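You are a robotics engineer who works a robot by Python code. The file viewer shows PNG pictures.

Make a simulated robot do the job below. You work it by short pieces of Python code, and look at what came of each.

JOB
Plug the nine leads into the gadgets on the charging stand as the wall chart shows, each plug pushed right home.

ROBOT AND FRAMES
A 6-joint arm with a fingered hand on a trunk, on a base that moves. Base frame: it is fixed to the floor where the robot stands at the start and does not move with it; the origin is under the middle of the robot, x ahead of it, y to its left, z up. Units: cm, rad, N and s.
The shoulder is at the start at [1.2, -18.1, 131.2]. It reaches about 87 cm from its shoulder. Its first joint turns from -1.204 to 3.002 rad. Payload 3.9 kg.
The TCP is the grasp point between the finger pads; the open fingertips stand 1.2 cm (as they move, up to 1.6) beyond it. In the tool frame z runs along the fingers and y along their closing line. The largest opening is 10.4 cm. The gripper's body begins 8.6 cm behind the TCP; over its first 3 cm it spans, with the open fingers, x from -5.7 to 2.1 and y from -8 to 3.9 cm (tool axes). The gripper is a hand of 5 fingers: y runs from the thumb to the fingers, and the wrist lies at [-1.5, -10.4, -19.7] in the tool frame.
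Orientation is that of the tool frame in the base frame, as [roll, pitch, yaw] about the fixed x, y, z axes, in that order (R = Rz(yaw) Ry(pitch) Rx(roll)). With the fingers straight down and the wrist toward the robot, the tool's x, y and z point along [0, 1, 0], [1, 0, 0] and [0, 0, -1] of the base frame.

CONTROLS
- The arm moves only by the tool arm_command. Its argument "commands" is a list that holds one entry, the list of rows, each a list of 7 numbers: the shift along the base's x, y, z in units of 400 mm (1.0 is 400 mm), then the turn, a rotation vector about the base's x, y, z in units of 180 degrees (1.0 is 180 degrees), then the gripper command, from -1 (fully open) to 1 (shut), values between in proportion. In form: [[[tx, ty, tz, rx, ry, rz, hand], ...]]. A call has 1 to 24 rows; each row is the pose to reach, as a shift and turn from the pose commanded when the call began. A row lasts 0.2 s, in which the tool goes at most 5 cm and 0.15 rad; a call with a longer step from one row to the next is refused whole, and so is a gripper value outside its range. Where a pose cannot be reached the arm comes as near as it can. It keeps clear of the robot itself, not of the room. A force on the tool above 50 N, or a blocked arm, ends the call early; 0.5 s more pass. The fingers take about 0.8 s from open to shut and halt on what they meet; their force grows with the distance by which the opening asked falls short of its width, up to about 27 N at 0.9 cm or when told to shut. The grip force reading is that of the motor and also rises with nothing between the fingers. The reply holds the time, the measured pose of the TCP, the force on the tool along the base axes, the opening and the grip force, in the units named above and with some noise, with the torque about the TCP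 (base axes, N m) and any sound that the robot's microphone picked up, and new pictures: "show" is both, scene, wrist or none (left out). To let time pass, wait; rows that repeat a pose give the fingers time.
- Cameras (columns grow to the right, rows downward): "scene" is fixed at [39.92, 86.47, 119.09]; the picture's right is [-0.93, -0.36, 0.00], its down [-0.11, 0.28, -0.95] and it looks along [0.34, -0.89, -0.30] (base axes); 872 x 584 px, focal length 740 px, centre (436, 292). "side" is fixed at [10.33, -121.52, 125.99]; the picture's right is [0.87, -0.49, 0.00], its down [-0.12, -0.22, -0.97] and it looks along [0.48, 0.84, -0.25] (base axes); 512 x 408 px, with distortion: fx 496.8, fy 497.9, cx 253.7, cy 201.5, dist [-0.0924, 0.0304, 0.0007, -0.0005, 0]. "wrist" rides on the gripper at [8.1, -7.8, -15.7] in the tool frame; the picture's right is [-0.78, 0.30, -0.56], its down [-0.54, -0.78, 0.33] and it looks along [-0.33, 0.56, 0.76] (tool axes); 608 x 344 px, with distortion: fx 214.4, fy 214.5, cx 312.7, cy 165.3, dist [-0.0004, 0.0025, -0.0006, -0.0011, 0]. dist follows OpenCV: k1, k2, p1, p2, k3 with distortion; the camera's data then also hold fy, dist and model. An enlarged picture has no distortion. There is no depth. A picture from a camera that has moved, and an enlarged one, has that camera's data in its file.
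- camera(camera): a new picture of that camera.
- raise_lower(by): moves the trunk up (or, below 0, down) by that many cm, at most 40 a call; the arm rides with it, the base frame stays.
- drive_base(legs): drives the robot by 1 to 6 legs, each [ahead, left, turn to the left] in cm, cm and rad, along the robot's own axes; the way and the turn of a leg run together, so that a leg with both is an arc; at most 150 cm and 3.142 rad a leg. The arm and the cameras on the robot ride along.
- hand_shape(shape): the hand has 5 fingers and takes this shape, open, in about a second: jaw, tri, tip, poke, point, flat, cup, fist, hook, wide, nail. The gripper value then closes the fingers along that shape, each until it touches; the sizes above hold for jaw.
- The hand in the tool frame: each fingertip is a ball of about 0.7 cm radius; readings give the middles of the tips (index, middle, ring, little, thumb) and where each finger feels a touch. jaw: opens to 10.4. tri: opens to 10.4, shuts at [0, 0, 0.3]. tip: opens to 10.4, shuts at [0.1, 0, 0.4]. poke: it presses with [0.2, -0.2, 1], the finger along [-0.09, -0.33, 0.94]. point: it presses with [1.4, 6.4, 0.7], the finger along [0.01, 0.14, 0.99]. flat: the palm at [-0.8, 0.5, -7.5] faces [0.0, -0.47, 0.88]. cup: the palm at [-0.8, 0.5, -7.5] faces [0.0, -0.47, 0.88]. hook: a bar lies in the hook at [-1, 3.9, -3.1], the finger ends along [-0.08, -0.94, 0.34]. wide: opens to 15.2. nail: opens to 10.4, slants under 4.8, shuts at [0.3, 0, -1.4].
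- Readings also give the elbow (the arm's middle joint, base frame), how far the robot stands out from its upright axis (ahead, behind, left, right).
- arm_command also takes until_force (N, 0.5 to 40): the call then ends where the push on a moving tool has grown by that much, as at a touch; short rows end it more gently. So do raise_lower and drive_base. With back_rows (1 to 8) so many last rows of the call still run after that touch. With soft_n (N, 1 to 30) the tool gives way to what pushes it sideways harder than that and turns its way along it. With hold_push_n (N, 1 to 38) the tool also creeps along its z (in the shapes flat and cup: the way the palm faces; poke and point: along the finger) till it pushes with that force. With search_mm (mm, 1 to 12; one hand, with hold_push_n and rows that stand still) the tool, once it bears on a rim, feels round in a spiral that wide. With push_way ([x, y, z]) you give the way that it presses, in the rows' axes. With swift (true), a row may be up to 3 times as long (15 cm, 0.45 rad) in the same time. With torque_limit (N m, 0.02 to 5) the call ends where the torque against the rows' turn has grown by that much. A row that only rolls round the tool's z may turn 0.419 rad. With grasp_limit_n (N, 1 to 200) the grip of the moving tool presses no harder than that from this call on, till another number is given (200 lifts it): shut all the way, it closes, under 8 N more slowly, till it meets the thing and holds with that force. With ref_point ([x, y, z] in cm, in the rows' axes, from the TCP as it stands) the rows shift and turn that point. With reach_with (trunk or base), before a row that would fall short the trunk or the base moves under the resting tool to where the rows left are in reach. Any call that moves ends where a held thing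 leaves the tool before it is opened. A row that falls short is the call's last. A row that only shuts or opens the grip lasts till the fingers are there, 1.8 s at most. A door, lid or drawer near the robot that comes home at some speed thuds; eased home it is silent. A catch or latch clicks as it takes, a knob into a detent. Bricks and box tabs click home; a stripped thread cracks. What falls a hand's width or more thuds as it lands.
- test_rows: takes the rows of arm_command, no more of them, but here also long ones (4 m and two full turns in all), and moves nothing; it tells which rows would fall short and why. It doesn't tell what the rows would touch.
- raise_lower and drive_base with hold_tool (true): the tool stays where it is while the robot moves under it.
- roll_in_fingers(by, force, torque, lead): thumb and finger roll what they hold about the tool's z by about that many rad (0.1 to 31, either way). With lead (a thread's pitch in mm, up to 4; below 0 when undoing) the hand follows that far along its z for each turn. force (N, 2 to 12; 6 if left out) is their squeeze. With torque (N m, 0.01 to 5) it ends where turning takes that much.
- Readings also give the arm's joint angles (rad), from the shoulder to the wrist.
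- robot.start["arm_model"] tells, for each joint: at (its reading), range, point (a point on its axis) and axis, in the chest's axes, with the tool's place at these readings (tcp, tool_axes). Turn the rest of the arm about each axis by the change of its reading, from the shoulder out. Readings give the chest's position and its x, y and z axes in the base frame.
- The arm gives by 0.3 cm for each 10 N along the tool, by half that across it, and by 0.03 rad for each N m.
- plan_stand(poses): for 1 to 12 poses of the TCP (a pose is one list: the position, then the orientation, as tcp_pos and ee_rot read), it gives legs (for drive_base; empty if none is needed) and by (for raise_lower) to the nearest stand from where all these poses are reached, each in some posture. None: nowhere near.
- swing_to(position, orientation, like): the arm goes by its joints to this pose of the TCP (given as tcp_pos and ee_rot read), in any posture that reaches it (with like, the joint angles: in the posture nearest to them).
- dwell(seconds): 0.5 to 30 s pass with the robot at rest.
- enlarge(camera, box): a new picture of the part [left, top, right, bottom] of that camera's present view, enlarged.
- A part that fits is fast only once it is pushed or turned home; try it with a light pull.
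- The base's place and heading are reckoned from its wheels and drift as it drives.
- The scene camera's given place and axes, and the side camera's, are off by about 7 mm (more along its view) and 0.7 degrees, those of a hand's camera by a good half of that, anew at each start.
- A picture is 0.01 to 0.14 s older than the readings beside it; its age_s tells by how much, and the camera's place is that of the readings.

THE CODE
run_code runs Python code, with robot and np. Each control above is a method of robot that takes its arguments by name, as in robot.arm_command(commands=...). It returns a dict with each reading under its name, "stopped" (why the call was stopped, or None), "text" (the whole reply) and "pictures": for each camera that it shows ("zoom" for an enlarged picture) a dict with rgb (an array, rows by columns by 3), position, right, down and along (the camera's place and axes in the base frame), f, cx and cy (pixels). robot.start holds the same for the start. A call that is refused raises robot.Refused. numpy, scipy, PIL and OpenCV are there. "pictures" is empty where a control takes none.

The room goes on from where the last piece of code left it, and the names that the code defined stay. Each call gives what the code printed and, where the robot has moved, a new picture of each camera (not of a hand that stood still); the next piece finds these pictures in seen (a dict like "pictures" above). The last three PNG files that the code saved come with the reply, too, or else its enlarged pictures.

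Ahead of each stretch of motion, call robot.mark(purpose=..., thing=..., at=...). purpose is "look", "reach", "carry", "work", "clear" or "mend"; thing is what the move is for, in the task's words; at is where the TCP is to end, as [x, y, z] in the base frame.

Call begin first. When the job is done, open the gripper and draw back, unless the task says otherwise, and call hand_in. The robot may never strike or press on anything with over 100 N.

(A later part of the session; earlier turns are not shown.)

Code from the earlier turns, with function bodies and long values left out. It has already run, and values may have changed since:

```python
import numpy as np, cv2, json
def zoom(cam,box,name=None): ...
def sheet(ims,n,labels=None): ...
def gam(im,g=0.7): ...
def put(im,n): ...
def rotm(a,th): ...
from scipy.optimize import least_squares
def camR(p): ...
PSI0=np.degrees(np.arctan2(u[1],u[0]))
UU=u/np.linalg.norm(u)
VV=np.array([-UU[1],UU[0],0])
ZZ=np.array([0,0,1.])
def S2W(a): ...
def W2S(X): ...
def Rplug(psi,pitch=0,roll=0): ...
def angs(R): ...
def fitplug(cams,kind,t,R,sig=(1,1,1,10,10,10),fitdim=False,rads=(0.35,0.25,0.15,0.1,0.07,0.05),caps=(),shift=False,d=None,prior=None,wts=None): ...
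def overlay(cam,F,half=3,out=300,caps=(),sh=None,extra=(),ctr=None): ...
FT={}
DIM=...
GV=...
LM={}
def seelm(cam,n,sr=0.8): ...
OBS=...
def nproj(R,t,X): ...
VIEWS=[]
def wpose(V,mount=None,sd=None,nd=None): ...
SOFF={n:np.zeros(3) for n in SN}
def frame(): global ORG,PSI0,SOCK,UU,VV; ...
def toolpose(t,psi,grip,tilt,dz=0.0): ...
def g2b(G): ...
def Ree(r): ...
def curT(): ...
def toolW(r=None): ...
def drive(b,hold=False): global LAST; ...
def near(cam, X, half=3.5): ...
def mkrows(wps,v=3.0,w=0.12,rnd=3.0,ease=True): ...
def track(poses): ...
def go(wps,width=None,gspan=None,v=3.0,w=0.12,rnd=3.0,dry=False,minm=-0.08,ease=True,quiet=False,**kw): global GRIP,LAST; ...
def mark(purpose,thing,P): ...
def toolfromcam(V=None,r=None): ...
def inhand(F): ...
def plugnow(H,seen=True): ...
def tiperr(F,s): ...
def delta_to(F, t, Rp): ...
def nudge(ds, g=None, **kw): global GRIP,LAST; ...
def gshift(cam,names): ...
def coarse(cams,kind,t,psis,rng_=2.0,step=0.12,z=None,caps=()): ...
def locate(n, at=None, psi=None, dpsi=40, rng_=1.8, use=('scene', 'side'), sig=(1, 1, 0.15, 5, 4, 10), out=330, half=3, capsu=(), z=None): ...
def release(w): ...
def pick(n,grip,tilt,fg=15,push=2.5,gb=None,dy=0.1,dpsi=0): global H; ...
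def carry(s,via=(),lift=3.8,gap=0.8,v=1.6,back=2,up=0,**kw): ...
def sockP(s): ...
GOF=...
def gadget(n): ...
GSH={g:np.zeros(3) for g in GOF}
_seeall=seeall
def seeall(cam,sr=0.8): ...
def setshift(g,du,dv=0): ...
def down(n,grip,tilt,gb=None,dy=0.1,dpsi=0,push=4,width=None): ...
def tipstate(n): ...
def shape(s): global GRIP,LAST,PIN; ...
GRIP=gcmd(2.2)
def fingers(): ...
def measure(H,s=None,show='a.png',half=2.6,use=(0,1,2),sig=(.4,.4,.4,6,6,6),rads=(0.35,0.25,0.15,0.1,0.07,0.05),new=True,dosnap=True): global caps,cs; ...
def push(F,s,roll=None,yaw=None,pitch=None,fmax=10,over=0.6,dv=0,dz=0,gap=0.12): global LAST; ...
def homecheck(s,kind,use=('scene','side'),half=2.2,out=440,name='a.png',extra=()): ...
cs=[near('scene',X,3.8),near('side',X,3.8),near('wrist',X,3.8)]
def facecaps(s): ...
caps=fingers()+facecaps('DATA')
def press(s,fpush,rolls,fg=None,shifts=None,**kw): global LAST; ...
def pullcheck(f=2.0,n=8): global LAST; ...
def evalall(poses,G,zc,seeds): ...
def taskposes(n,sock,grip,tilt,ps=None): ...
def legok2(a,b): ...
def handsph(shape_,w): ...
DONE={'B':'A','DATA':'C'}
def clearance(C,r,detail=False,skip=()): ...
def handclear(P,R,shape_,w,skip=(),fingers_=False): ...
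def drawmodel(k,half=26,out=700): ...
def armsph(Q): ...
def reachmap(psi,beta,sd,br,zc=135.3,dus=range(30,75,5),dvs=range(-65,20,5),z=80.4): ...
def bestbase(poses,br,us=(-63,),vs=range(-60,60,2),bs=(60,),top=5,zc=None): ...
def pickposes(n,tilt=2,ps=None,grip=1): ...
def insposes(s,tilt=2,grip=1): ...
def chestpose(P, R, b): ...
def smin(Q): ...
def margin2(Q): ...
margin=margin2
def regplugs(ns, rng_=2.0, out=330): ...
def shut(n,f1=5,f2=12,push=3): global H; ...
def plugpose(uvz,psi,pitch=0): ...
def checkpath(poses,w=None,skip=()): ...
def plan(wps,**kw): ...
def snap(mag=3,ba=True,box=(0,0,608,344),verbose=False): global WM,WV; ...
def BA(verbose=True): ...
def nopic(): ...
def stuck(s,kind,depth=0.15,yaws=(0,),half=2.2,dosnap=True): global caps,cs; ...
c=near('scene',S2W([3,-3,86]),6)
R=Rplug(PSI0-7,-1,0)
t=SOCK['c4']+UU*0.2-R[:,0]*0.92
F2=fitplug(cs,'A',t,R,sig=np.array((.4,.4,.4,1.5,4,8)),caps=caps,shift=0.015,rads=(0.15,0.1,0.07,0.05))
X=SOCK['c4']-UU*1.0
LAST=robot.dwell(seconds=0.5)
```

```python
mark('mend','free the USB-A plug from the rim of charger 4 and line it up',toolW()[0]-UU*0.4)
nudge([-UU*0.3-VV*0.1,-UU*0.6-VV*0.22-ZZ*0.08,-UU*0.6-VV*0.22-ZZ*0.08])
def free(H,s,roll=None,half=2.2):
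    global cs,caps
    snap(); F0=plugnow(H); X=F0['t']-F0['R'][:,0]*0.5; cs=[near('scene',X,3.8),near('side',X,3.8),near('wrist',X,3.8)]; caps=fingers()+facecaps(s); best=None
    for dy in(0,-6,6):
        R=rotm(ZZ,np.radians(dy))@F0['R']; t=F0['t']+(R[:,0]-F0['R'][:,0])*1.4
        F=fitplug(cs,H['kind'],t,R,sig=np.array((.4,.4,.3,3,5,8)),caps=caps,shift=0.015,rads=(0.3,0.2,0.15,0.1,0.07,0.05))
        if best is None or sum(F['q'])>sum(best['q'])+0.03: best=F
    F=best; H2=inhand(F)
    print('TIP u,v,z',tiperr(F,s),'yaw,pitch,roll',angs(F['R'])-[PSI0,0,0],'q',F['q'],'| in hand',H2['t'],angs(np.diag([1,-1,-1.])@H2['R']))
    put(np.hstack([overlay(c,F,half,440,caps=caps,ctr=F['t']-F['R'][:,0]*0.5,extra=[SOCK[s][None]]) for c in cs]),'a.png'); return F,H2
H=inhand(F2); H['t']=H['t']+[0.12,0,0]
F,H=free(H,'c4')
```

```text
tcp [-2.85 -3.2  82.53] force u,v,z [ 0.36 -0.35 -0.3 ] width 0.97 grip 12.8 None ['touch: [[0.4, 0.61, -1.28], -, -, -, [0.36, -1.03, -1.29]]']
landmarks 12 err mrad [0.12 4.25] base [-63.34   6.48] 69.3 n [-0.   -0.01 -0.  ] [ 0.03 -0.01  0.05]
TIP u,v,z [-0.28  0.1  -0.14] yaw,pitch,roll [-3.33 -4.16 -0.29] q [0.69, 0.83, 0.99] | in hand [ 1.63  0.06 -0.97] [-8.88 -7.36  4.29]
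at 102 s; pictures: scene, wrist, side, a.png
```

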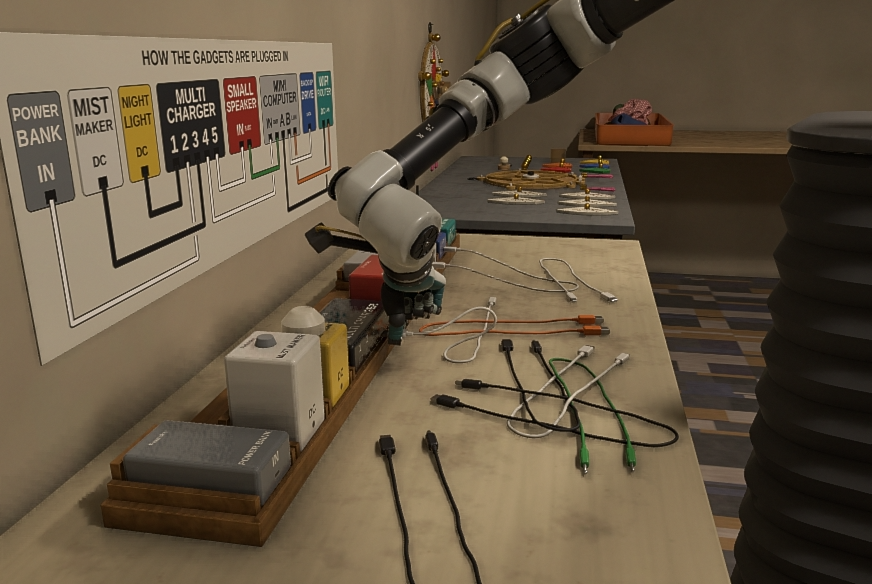

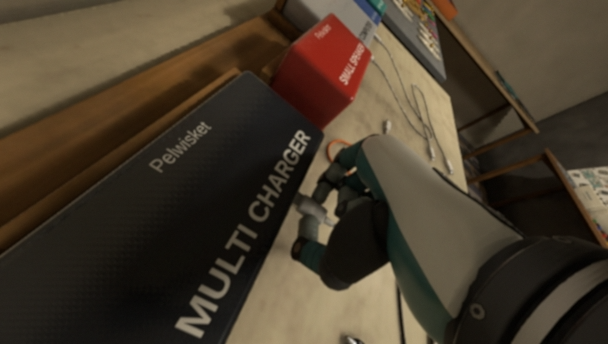

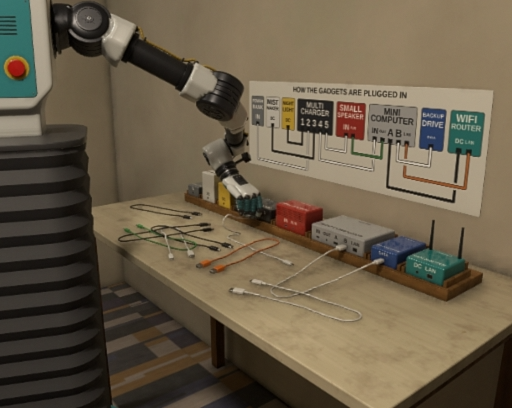

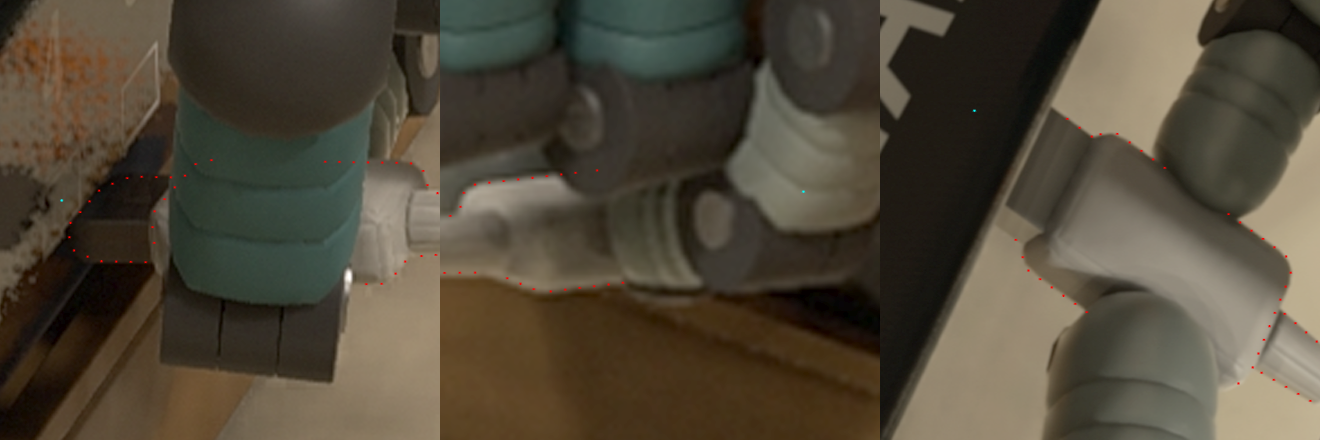

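```python
GTR={g:np.array([GSH[g]@UU,GSH[g]@VV,0.]) for g in GOF}
def gmove(g,X,p=None):
    p=GTR[g] if p is None else p; c=S2W([0,np.mean(GV[g]),0]); X=np.array(X); return UU*p[0]+VV*p[1]+np.cross(ZZ*p[2],X-c)
def seeall(cam,sr=0.8):
    o=_seeall(cam,sr); R=camR(cam); t=cam['position']
    for n in o:
        g=gadget(n)
        if g: X=LM[n]['X'][None]; o[n]=o[n]-(nproj(R,t,X+gmove(g,X[0]))-nproj(R,t,X))[0]
    return o
def gadgetfit(g,apply=True):
    ns=[n for n in LM if gadget(n)==g]; ctr=np.mean([LM[n]['X'] for n in ns],0); half=max(5,(GV[g][1]-GV[g][0])*0.55); D=[]
    for k in('scene','side'):
        c=near(k,ctr,half)
        for n in ns:
            a=seelm(c,n,0.8)
            if a is not None and n in OBS[k] and a[1]>0.8: D.append((k,camR(c),c['position'],n,a[0]-OBS[k][n]))
    def rs(p):
        r=[((nproj(R,t,(LM[n]['X']+gmove(g,LM[n]['X'],p))[None])-nproj(R,t,LM[n]['X'][None]))[0]-d)/0.0001 for k,R,t,n,d in D]
        return np.r_[np.ravel(r),(p-GTR[g])/[0.1,0.05,0.004]]
    s=least_squares(rs,GTR[g],loss='soft_l1',x_scale=[1,1,.1]); print(g,'shift',s.x[:2],'deg',np.degrees(s.x[2]).round(2),'seen',[sum(d[0]==k for d in D) for k in('scene','side')],'res',np.abs(s.fun).max().round(1))
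    if apply:
        GTR[g]=s.x
        for s_ in GOF[g]: SOFF[s_]=gmove(g,LM['s_'+s_]['X']); SOCK[s_]=LM['s_'+s_]['X']+SOFF[s_]
R,t=wpose(WV); print({n:np.round((nproj(R,t,LM[n]['X'][None])[0]-o)*1000,1).tolist() for n,o in WV['obs'].items()})
for g in('chg','pc','drv','spk'): gadgetfit(g)
print(tiperr(F,'c4'))
```

```text
{'t_chg0': [0.0, -0.0], 't_chg1': [-0.1, -0.0], 't_chg2': [-0.1, 0.0], 't_spk0': [0.1, 0.0], 't_spk1': [0.0, 0.0], 't_spk2': [0.0, 0.0], 'b_spk': [0.1, -0.0], 't_pc1': [-0.1, -0.1], 't_pc2': [0.1, 0.1], 't_pc3': [0.2, 0.2], 't_drv0': [-2.9, -3.1], 't_drv1': [-2.9, -3.1]}
chg shift [0.1  0.04] deg 0.01 seen [5, 4] res 0.9
pc shift [ 0.03 -0.02] deg 0.07 seen [0, 14] res 1.2
drv shift [-0.09  0.04] deg 0.05 seen [1, 4] res 1.8
spk shift [-0. -0.] deg 0.07 seen [1, 8] res 1.1
[-0.27  0.1  -0.14]
at 102 s; pictures: 845_zoom.png, 846_zoom.png, 847_zoom.png
```

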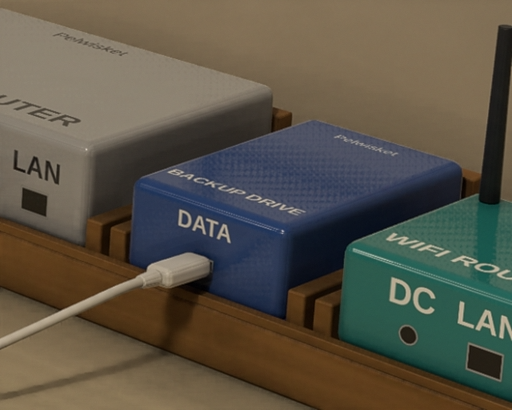

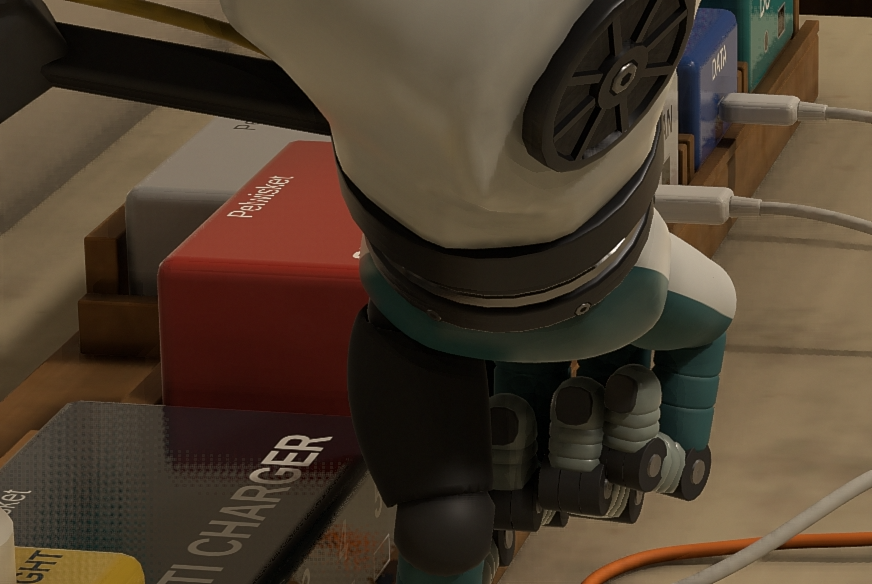

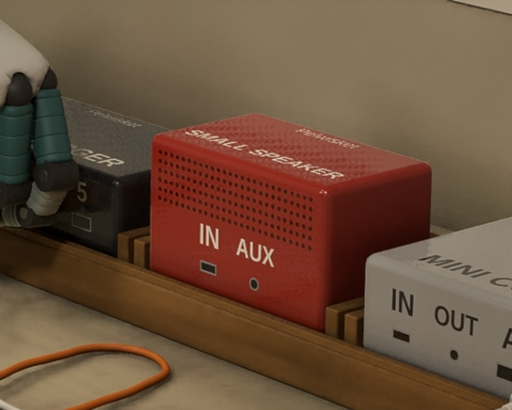

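```python
def align(F,s,gap=0.25,k=1.0,roll=None,**kw):
    a=angs(F['R']); Rt=Rplug(PSI0+(a[0]-PSI0)*(1-k),a[1]*(1-k),(0 if F['kind'] in 'ACL' else a[2]) if roll is None else roll); nl=DIM[F['kind']][3]
    P1,R1=delta_to(F,SOCK[s]-UU*gap-Rt[:,0]*nl,Rt)
    go([(P1,R1)],v=0.3,w=0.05,ease=False,quiet=True,**kw)
align(F,'c4',0.22,k=0.9)
F,H=free(H,'c4')
```

```text
off target [-0.   -0.09  0.12] [0.05 0.15 0.21]
landmarks 12 err mrad [0.28 2.12] base [-63.34   6.52] 69.3 n [-0.07 -0.01 -0.07] [-0.05  0.1   0.09]
TIP u,v,z [-0.35  0.08 -0.01] yaw,pitch,roll [ 2.98 -0.46  0.12] q [0.72, 0.83, 0.91] | in hand [ 1.57  0.03 -0.88] [-5.68 -6.92  4.82]
at 104 s; pictures: scene, wrist, side, a.png
```

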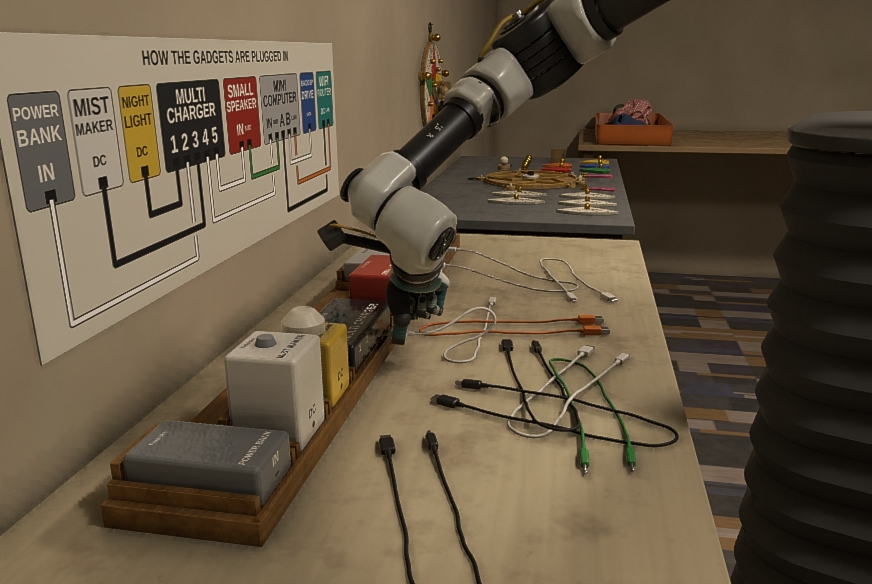

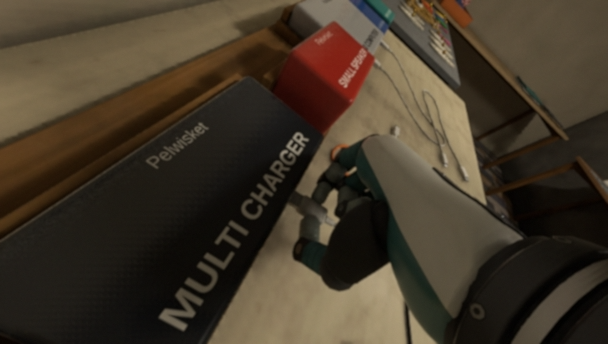

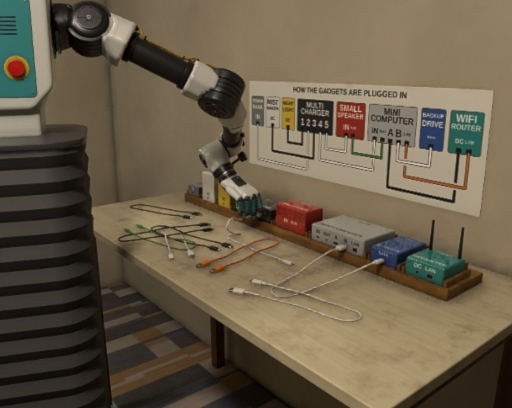

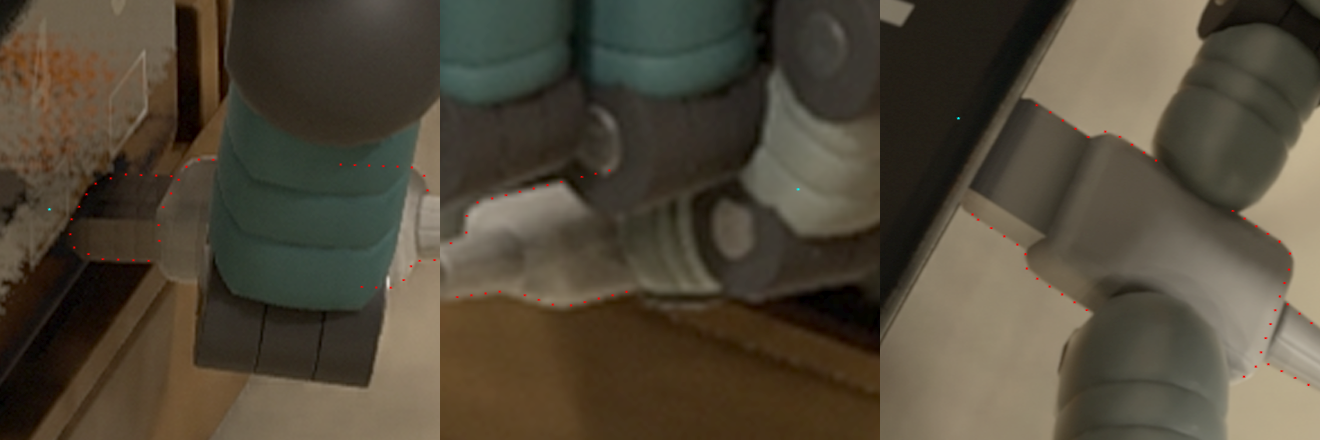

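```python
def shove(F,s,fmax=10,over=0.6,dv=0,dz=0,step=0.14,**kw):
    e=tiperr(F,s); nl=DIM[F['kind']][3]; c=-VV*(e[1]-dv)-ZZ*(e[2]-dz); tot=-e[0]+nl; P0_=toolW()[0]
    nudge([c]+[c+UU*x for x in np.arange(step,tot+over+0.01,step)],until_force=fmax,**kw)
    print('tool from home u,v,z',W2S(toolW()[0])-W2S(P0_+c+UU*tot)); return 'snap' in LAST['text']
ok=shove(F,'c4',dv=-0.01)
if ok: homecheck('c4','A')
else: F2=stuck('c4','A',yaws=(-5,0,8),depth=0.3)
```

```text
tcp [-1.56 -3.65 82.6 ] force u,v,z [-4.43 -1.56  1.1 ] width 0.95 grip 13.2 stopped in row 13: the force on the tool changed by as much as was asked; the commanded pose now lies on the row's line, as far along as the tool got ['touch: [[0.25, 0.7, -1.16], -, -, -, [0.09, -0.89, -1.44]]']
tool from home u,v,z [-0.13 -0.08 -0.05]
landmarks 13 err mrad [0.14 0.38] base [-63.32   6.5 ] 69.3 n [-0.04 -0.03  0.12] [ 0.01 -0.05 -0.05]
shoulder [-0.45 -0.11 -0.01] yaw,pitch,roll [10.59 -0.57  0.93] [0.68, 0.78, 0.92] tip [ 0.45  0.06 -0.02] in hand [ 1.34 -0.14 -1.  ] tips [0.26, 1.1, -1.22] [0.17, -1.43, -1.45]
at 107 s; pictures: scene, wrist, side, a.png
```

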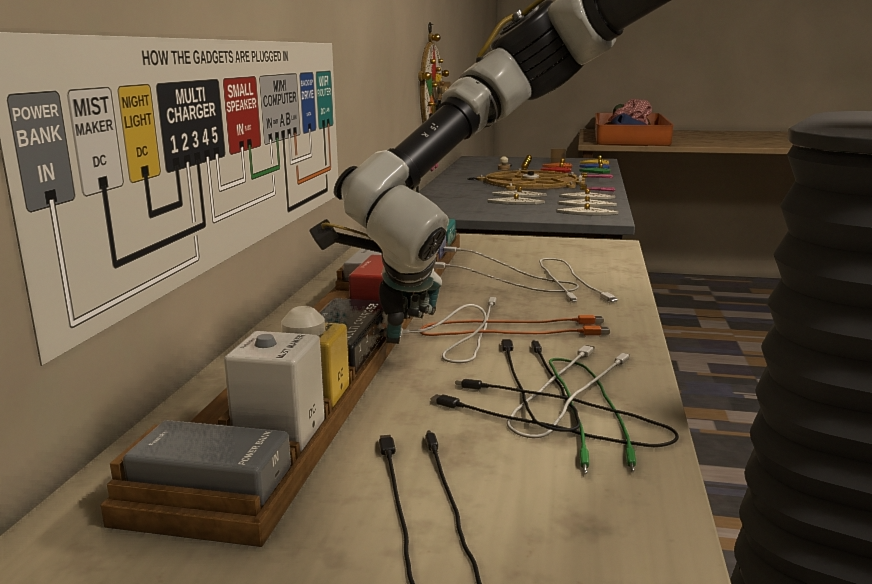

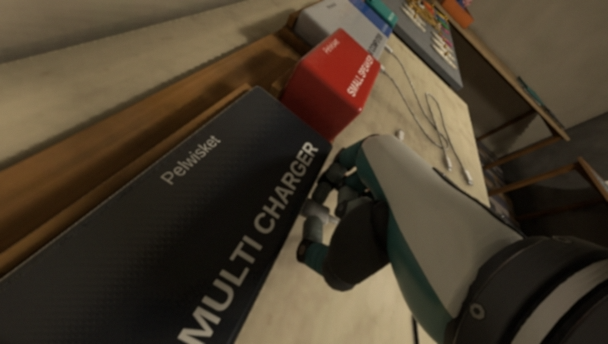

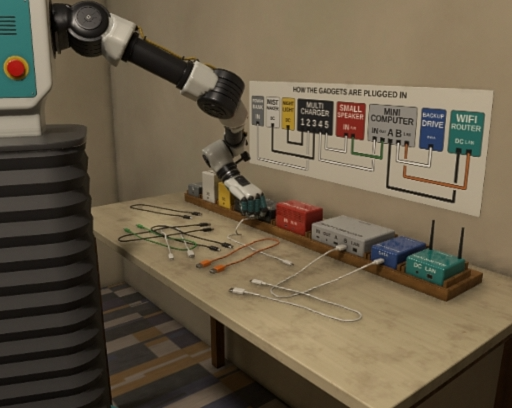

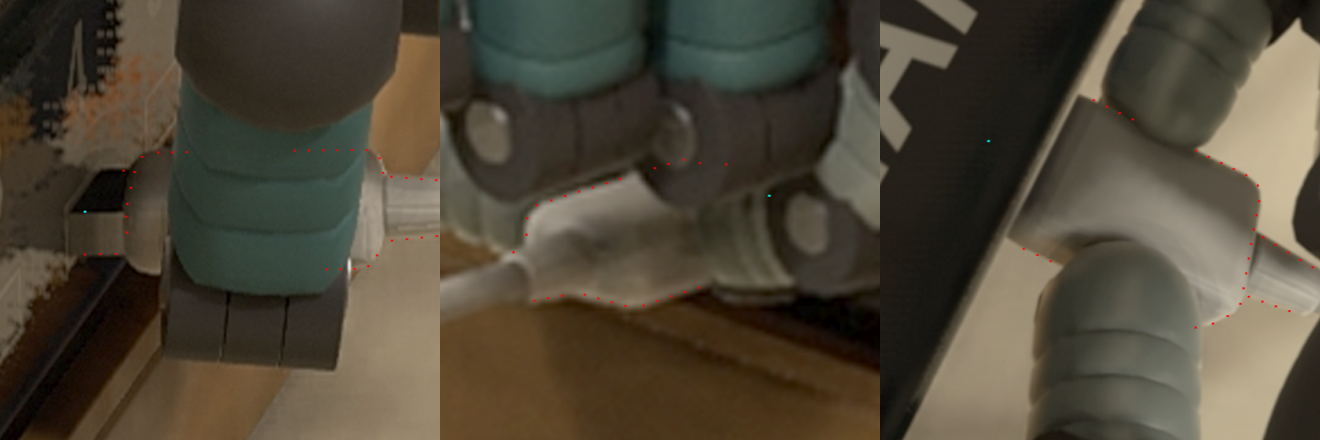

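```python
def press(s,fpush,rot=(0,0,0),shift=(0,0),n=4,hold=5,fg=None,**kw):
    # rot: yaw, pitch (nose up), roll in degrees about the socket's mouth ; shift: v,z
    global LAST
    Rs,_=curT(); ref=Rs.T@(SOCK[s]-toolfromcam()[0]); ub=Rs.T@UU; rows=[]
    rv=Rs.T@(ZZ*rot[0]-VV*rot[1]+UU*rot[2])/180; d=Rs.T@(VV*shift[0]+ZZ*shift[1])/40
    for a in list(np.arange(1,n+1)/n)+[1]*hold: rows.append([*(d*a).tolist(),*(rv*a).tolist(),GRIP])
    if fg: kw['grasp_limit_n']=fg
    LAST=robot.arm_command(commands=[rows],hold_push_n=fpush,push_way=ub.tolist(),ref_point=ref.tolist(),**kw)
    f=Rs@np.array(LAST['ft_force'])
    print('tcp',W2S(toolW()[0]),'force u,v,z',np.array([f@UU,f@VV,f[2]]),'width',LAST['gripper_width'],'grip',LAST['finger_force'],LAST['stopped'],[l for l in LAST['text'].split('\n') if l.startswith(('heard','touch','felt','search'))])
    return 'snap' in LAST['text']
ok=press('c4',9,rot=(-8,0,0),shift=(0.05,0),fg=15)
if ok: homecheck('c4','A')
else: F2=stuck('c4','A',yaws=(-5,0,6),depth=0.6)
```

```text
tcp [-1.67 -3.31 82.59] force u,v,z [-8.18 -0.88  0.8 ] width 0.93 grip 15.1 None ['touch: [[0.35, 0.74, -1.14], -, -, -, [0.29, -0.84, -1.29]]']
landmarks 12 err mrad [0.09 0.28] base [-63.32   6.49] 69.3 n [ 0.02 -0.07  0.03] [ 0.06 -0.    0.03]
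shoulder [-0.46 -0.03  0.04] yaw,pitch,roll [ 4.55 -2.56  2.8 ] [0.83, 0.73, 0.84] tip [ 0.46  0.04 -0.  ] in hand [ 1.38 -0.11 -1.  ] tips [0.52, 1.14, -1.26] [0.21, -1.42, -1.61]
at 109 s; pictures: scene, wrist, side, a.png
```

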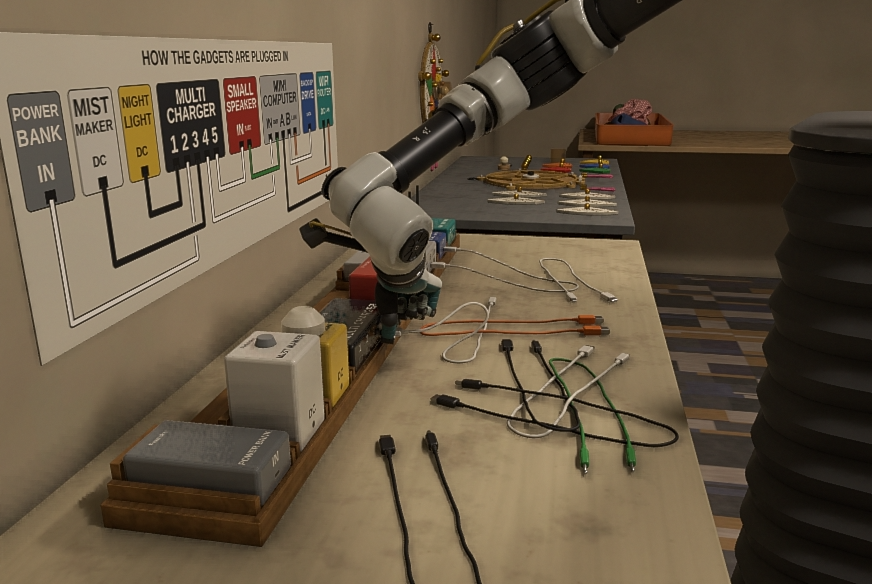

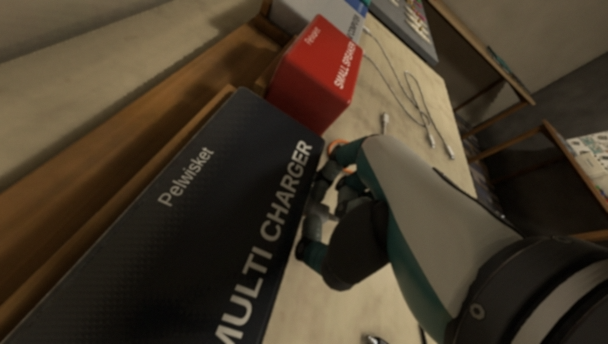

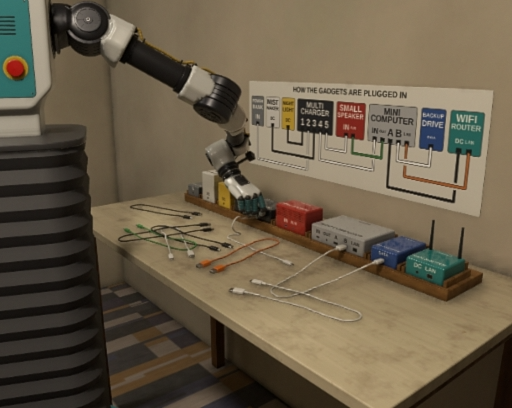

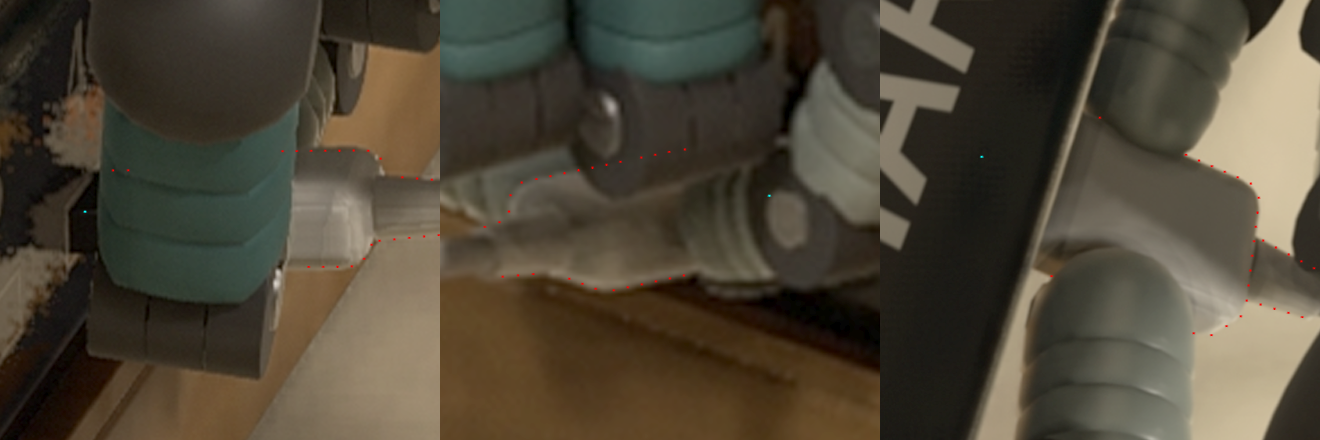

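```python
ok=press('c4',13,rot=(-3,1.5,-2),shift=(0.03,0),fg=20,n=3,hold=5)
if ok: homecheck('c4','A')
else: F2=stuck('c4','A',yaws=(-3,0,4),depth=0.7)
```

```text
tcp [-1.23 -3.29 82.47] force u,v,z [-11.31   1.43   0.2 ] width 0.94 grip 19.9 None ['touch: [[0.22, 0.64, -1.17], -, -, -, [0.38, -0.87, -1.34]]', 'heard: snap']
at 111 s; pictures: scene, wrist, side, a.png
```

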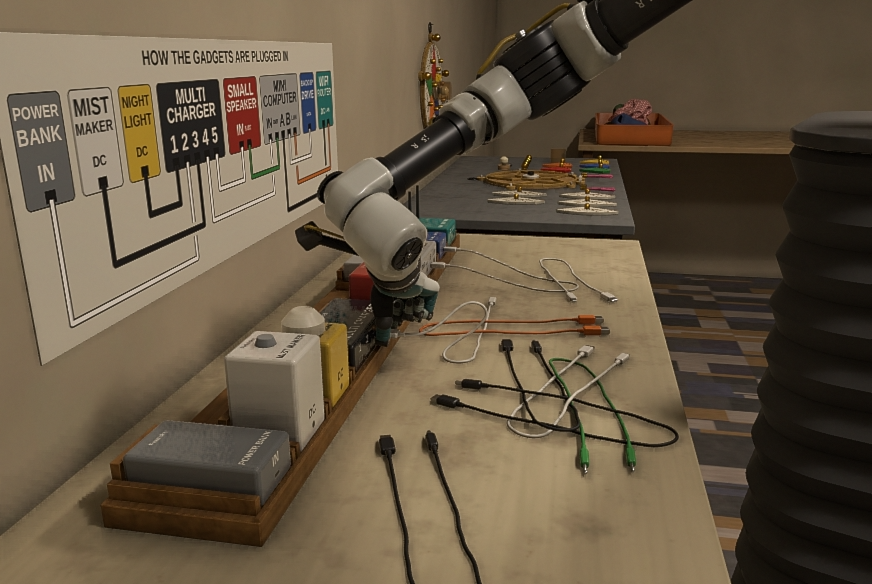

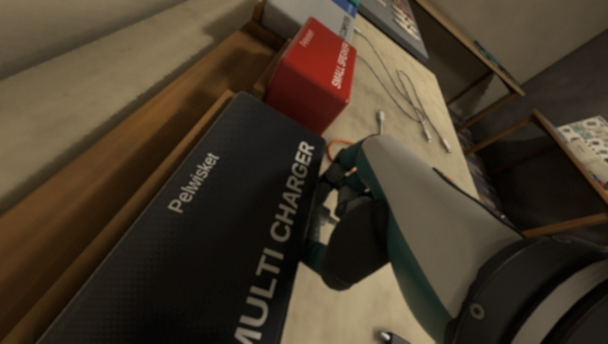

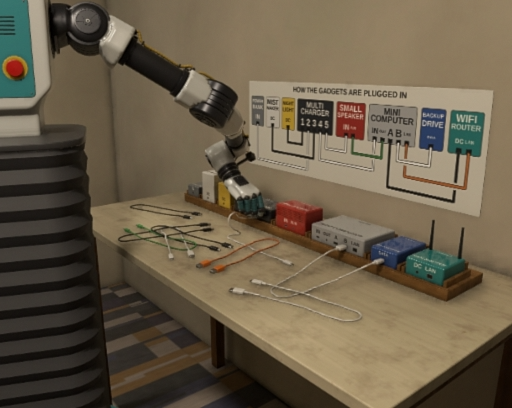

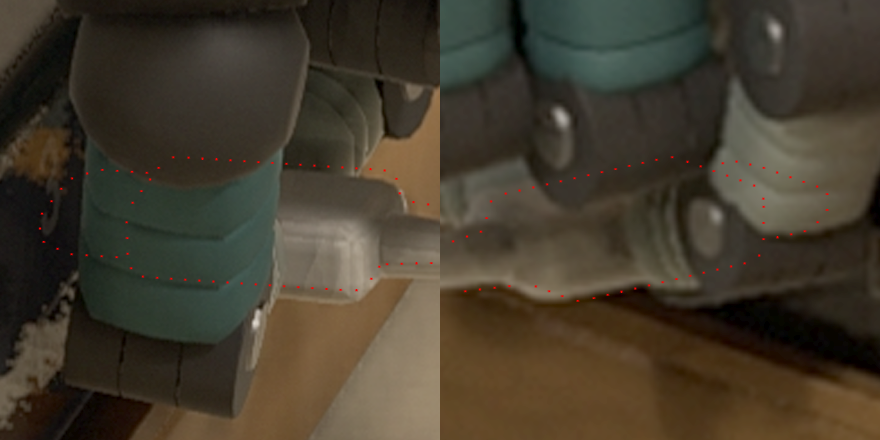

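```python
DONE['c4']='A'
mark('work','light pull on the plug in charger 4',toolW()[0]-UU*0.4)
pullcheck(2.0,9)
mark('clear','let go of the plug in charger 4',toolW()[0]+ZZ*4)
release(2.3)
ims=locate('w2B',dpsi=25,rng_=1.8,sig=(1,1,.1,2,2,10)); put(np.hstack(ims),'a.png')
o=bestbase(pickposes('w2B')+[toolpose(S2W([-7,-29,85]),PSI0-45,1,2)]+insposes('cIN'),'B',us=(-62.5,-64,-66),bs=(69,),vs=range(-30,-10,1),top=6)
```

```text
pull: came back 0.44 force u 1.3 None ['mean force: [0.68, -0.02, -0.55]']
{'clock': 114.3, 'stopped': None, 'tcp_pos': [79.3, -0.44, 82.99], 'ft_force': [-0.4, -0.6, 0.3], 'moment': [-0.03, -0.01, 0.0], 'gripper_width': 2.35, 'finger_force': 0.0, 'joint angles': [-0.283, 1.033, 0.0, 1.211, -2.527, 1.702, -0.524]} tips [0.35, 1.95, -1.48] [0.19, -1.82, -1.46]
    ['mean force: [0.63, -0.11, -0.1]', "joints allow a turn about the tool's z of: [2.793, -1.396]"]
w2B [-12.   -30.85  80.04] [-89.3   -0.38  -1.67] [0.71, 0.66] 16.1
   [-64. -18.  69.] 0.35 [-0.76  1.22  1.07 -1.14  1.37  0.35] [-0.52  1.26  1.26 -2.13  1.49 -0.56]
   [-64. -17.  69.] 0.34 [-0.81  1.23  1.06 -1.1   1.35  0.32] [-0.57  1.29  1.27 -2.08  1.44 -0.55]
   [-62.5 -19.   69. ] 0.34 [-0.81  1.24  1.15 -1.11  1.31  0.4 ] [-0.52  1.25  1.32 -2.14  1.52 -0.51]
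   [-64. -19.  69.] 0.32 [-0.71  1.2   1.07 -1.18  1.39  0.38] [-0.46  1.23  1.26 -2.17  1.53 -0.57]
   [-62.5 -20.   69. ] 0.32 [-0.75  1.22  1.14 -1.16  1.34  0.43] [-0.46  1.22  1.32 -2.18  1.56 -0.52]
   [-64. -16.  69.] 0.3 [-0.85  1.25  1.06 -1.06  1.33  0.29] [-0.63  1.32  1.27 -2.04  1.4  -0.54]
at 114 s; pictures: scene, wrist, side, a.png
```

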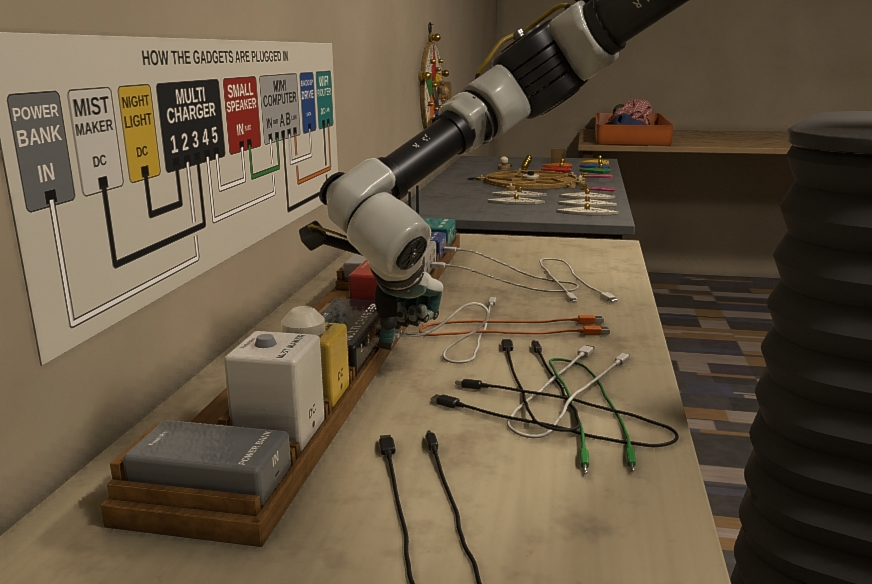

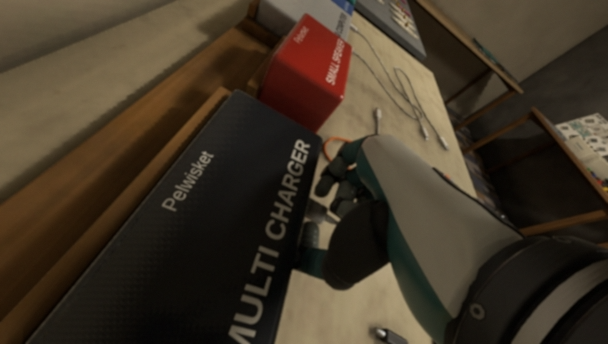

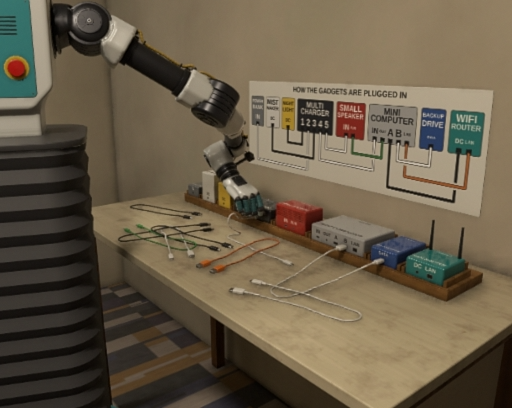

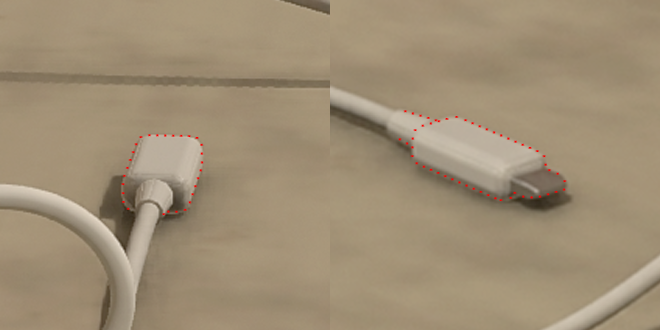

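```python
def tohover(n,b,dz=8.5,tilt=2,width=None,rise=4.5,via=(),thing='',ps=None,gb=None,minm=0.03,back=0.5):
    F=FT[n]; psi=angs(F['R'])[0] if ps is None else ps+PSI0
    Ph,Rh=toolpose(F['t'],psi,1,tilt,dz); P0_,R0_=toolW()
    tgt=(Ph,Rh) if b is None else chestpose(Ph,Rh,g2b(b)[0])
    wps=([(P0_+ZZ*rise-UU*back,R0_)] if rise else [])+list(via)+[tgt]
    m,ac,hc=plan(wps,w=width); assert m>minm and ac>1.5
    mark('reach',thing,Ph-ZZ*(dz-0.4))
    go(wps,width=width,gspan=(0.8 if rise else 0,len(wps)*0.9),v=2.0,rnd=2.5,quiet=True); assert not LAST['stopped']
    if b is not None: drive(g2b(b)[0])
tohover('w2B',[-64,-18.5,69],dz=8.5,width=2.2,thing='USB-C plug of the white lead for mini computer IN')
snap()
locate('w2B',dpsi=10,rng_=0.6,sig=(1,1,.1,2,2,10))
ims=regplugs(['w2B'])
gadgetfit('chg')
homecheck('c4','A',out=330,extra=ims)
```

```text
rows 17 margin -9.0 at 16 arm clear 5.6 hand clear (0.56, 16, [0.2, -1.9, -1.5]) at 0 end q [-1.15  1.49  1.22 -0.71  1.14  0.27]
Traceback (most recent call last):
  File "code85", line 11, in <module>
    tohover('w2B',[-64,-18.5,69],dz=8.5,width=2.2,thing='USB-C plug of the white lead for mini computer IN')
    ~~~~~~~^^^^^^^^^^^^^^^^^^^^^^^^^^^^^^^^^^^^^^^^^^^^^^^^^^^^^^^^^^^^^^^^^^^^^^^^^^^^^^^^^^^^^^^^^^^^^^^^^
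  File "code85", line 7, in tohover
    m,ac,hc=plan(wps,w=width); assert m>minm and ac>1.5
                                      ^^^^^^^^^^^^^^^^^
AssertionError
at 114 s; pictures: none, as the robot has not moved
```

```python
def tohover(n,b,dz=8.5,tilt=2,width=None,rise=4.5,via=(),thing='',ps=None,minm=0.12,back=0.5,dry=False,sgn=1):
    F=FT[n]; psi=angs(F['R'])[0] if ps is None else ps+PSI0; P0_,R0_=toolW(); ok=False
    C=sorted([(dp/15+abs(dv)/4+du/3,dp,dv,du) for dp in(0,15,30,45) for dv in(0,4,8,-4) for du in(0,3)])
    m0=margin(np.array([LAST['joint angles']]))[0]
    for _,dp,dv,du in C:
        Ph,Rh=toolpose(F['t']+VV*dv+UU*du,psi+dp*sgn,1,tilt,dz); tgt=(Ph,Rh) if b is None else chestpose(Ph,Rh,g2b(b)[0])
        wps=([(P0_+ZZ*rise-UU*back,R0_)] if rise else [])+list(via)+[tgt]
        ms,qs=track(mkrows(wps,2.0,0.12,2.5))
        if ms.min()>min(minm,m0-0.05) and ms[-1]>minm and handclear(Ph,Rh,LAST['shape'],width or 2)[0]>1.5: ok=True; break
    assert ok,'no hover pose'
    print('hover offsets',dp,dv,du); m,ac,hc=plan(wps,w=width); assert ac>1.5
    if dry: return
    mark('reach',thing,toolpose(F['t'],psi,1,tilt,0.4)[0])
    go(wps,width=width,gspan=(0.8 if rise else 0,len(wps)*0.9),v=2.0,rnd=2.5,quiet=True); assert not LAST['stopped']
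    if b is not None: drive(g2b(b)[0])
tohover('w2B',[-64,-19,69],dz=8.5,width=2.2,thing='USB-C plug of the white lead for mini computer IN')
snap()
locate('w2B',dpsi=10,rng_=0.6,sig=(1,1,.1,2,2,10))
ims=regplugs(['w2B']) if WV is not VIEWS[-1] else locate('w2B',dpsi=5,rng_=0.4,sig=(1,1,.1,2,2,10),use=('scene','side','wrist'))[-1:]
gadgetfit('chg')
homecheck('c4','A',out=330,extra=ims)
```

```text
hover offsets 0 0 3
   rows 17 margin 0.22 at 6 arm clear 5.6 hand clear (0.56, 16, [0.2, -1.9, -1.5]) at 0 end q [-0.7   1.27  1.01 -1.13  1.45  0.35]
   off target [-0.12 -0.13 -0.14] [-0.41  0.31 -0.02]
{'clock': 121.5, 'stopped': None, 'tcp_pos': [75.31, -27.21, 87.28], 'ft_force': [0.1, 0.4, 0.1], 'moment': [0.03, -0.02, 0.0], 'gripper_width': 2.32, 'finger_force': 0.0, 'joint angles': [-0.744, 1.288, 0.0, 1.037, -1.096, 1.428, 0.354]} tips [0.35, 1.95, -1.48] [0.19, -1.82, -1.46]
base [-63.66 -19.02] 69.0
few landmarks []
w2B [-12.   -30.85  80.04] [-89.33  -0.08  -0.44] [0.92, 0.71] 17.5
  wrist sees w2B off [ 0.26 -0.01  0.  ] 0.4 [0.99]
  stand [-0.4  -0.72 -0.38] -0.11 base [-63.89 -18.91] 68.9
chg shift [-0.11  0.08] deg 0.01 seen [10, 11] res 2.0
at 122 s; pictures: scene, wrist, side, a.png
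```

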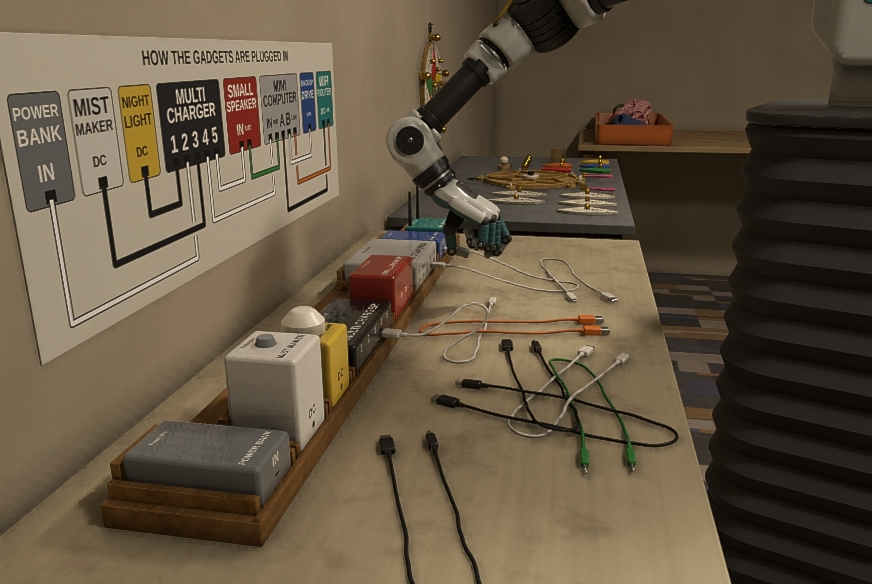

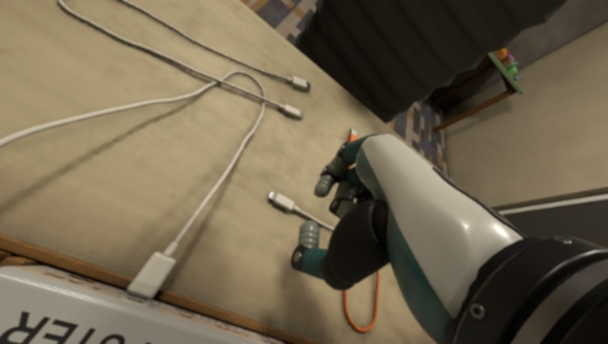

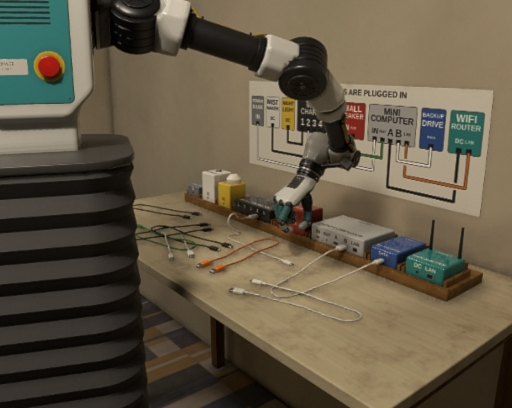

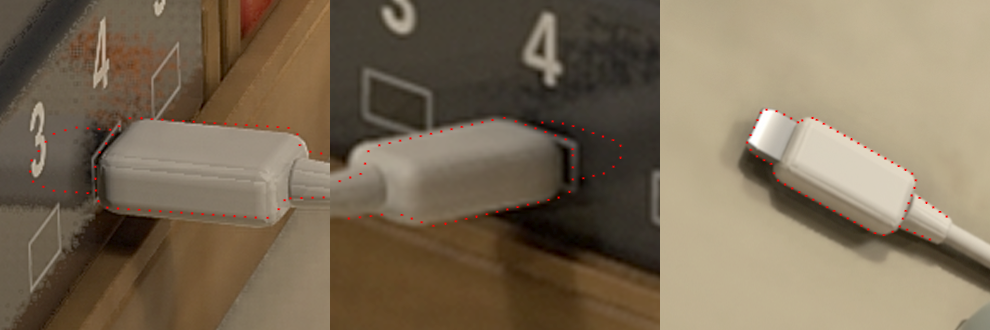

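```python
def gapfit(s,kind,out=300,half=2.0):
    cams=[near(k,SOCK[s]-UU,3.5) for k in('scene','side')]
    fc=[(SOCK[s]+UU*(0.45+i*0.4)+VV*j,0.5) for i in range(2) for j in(-.5,0,.5)]
    F=fitplug(cams,kind,SOCK[s]-UU*0.08,Rplug(PSI0),sig=np.array((.4,.1,.1,3,4,4)),caps=fc,shift=0.01,rads=(0.2,0.15,0.1,0.07,0.05))
    print(s,'shoulder',W2S(F['t'])-W2S(SOCK[s]),angs(F['R'])-[PSI0,0,0],F['q']); return [overlay(c,F,half,out,caps=fc) for c in cams]
gadgetfit('pc'); gadgetfit('drv')
put(sheet(gapfit('B','A',400)+gapfit('c4','A',400)+gapfit('DATA','C',400),2),'a.png')
```

```text
pc shift [ 0.03 -0.02] deg 0.09 seen [13, 14] res 5.9
drv shift [-0.1   0.03] deg 0.05 seen [3, 4] res 1.1
B shoulder [-0.09  0.08  0.01] [-0.12  0.28  0.46] [0.96, 0.89]
c4 shoulder [-0.17 -0.03  0.03] [-4.34  0.74  2.78] [0.78, 0.83]
DATA shoulder [-0.1   0.04  0.  ] [-2.46 -0.15 -0.69] [0.34, 0.86]
at 122 s; pictures: a.png
```

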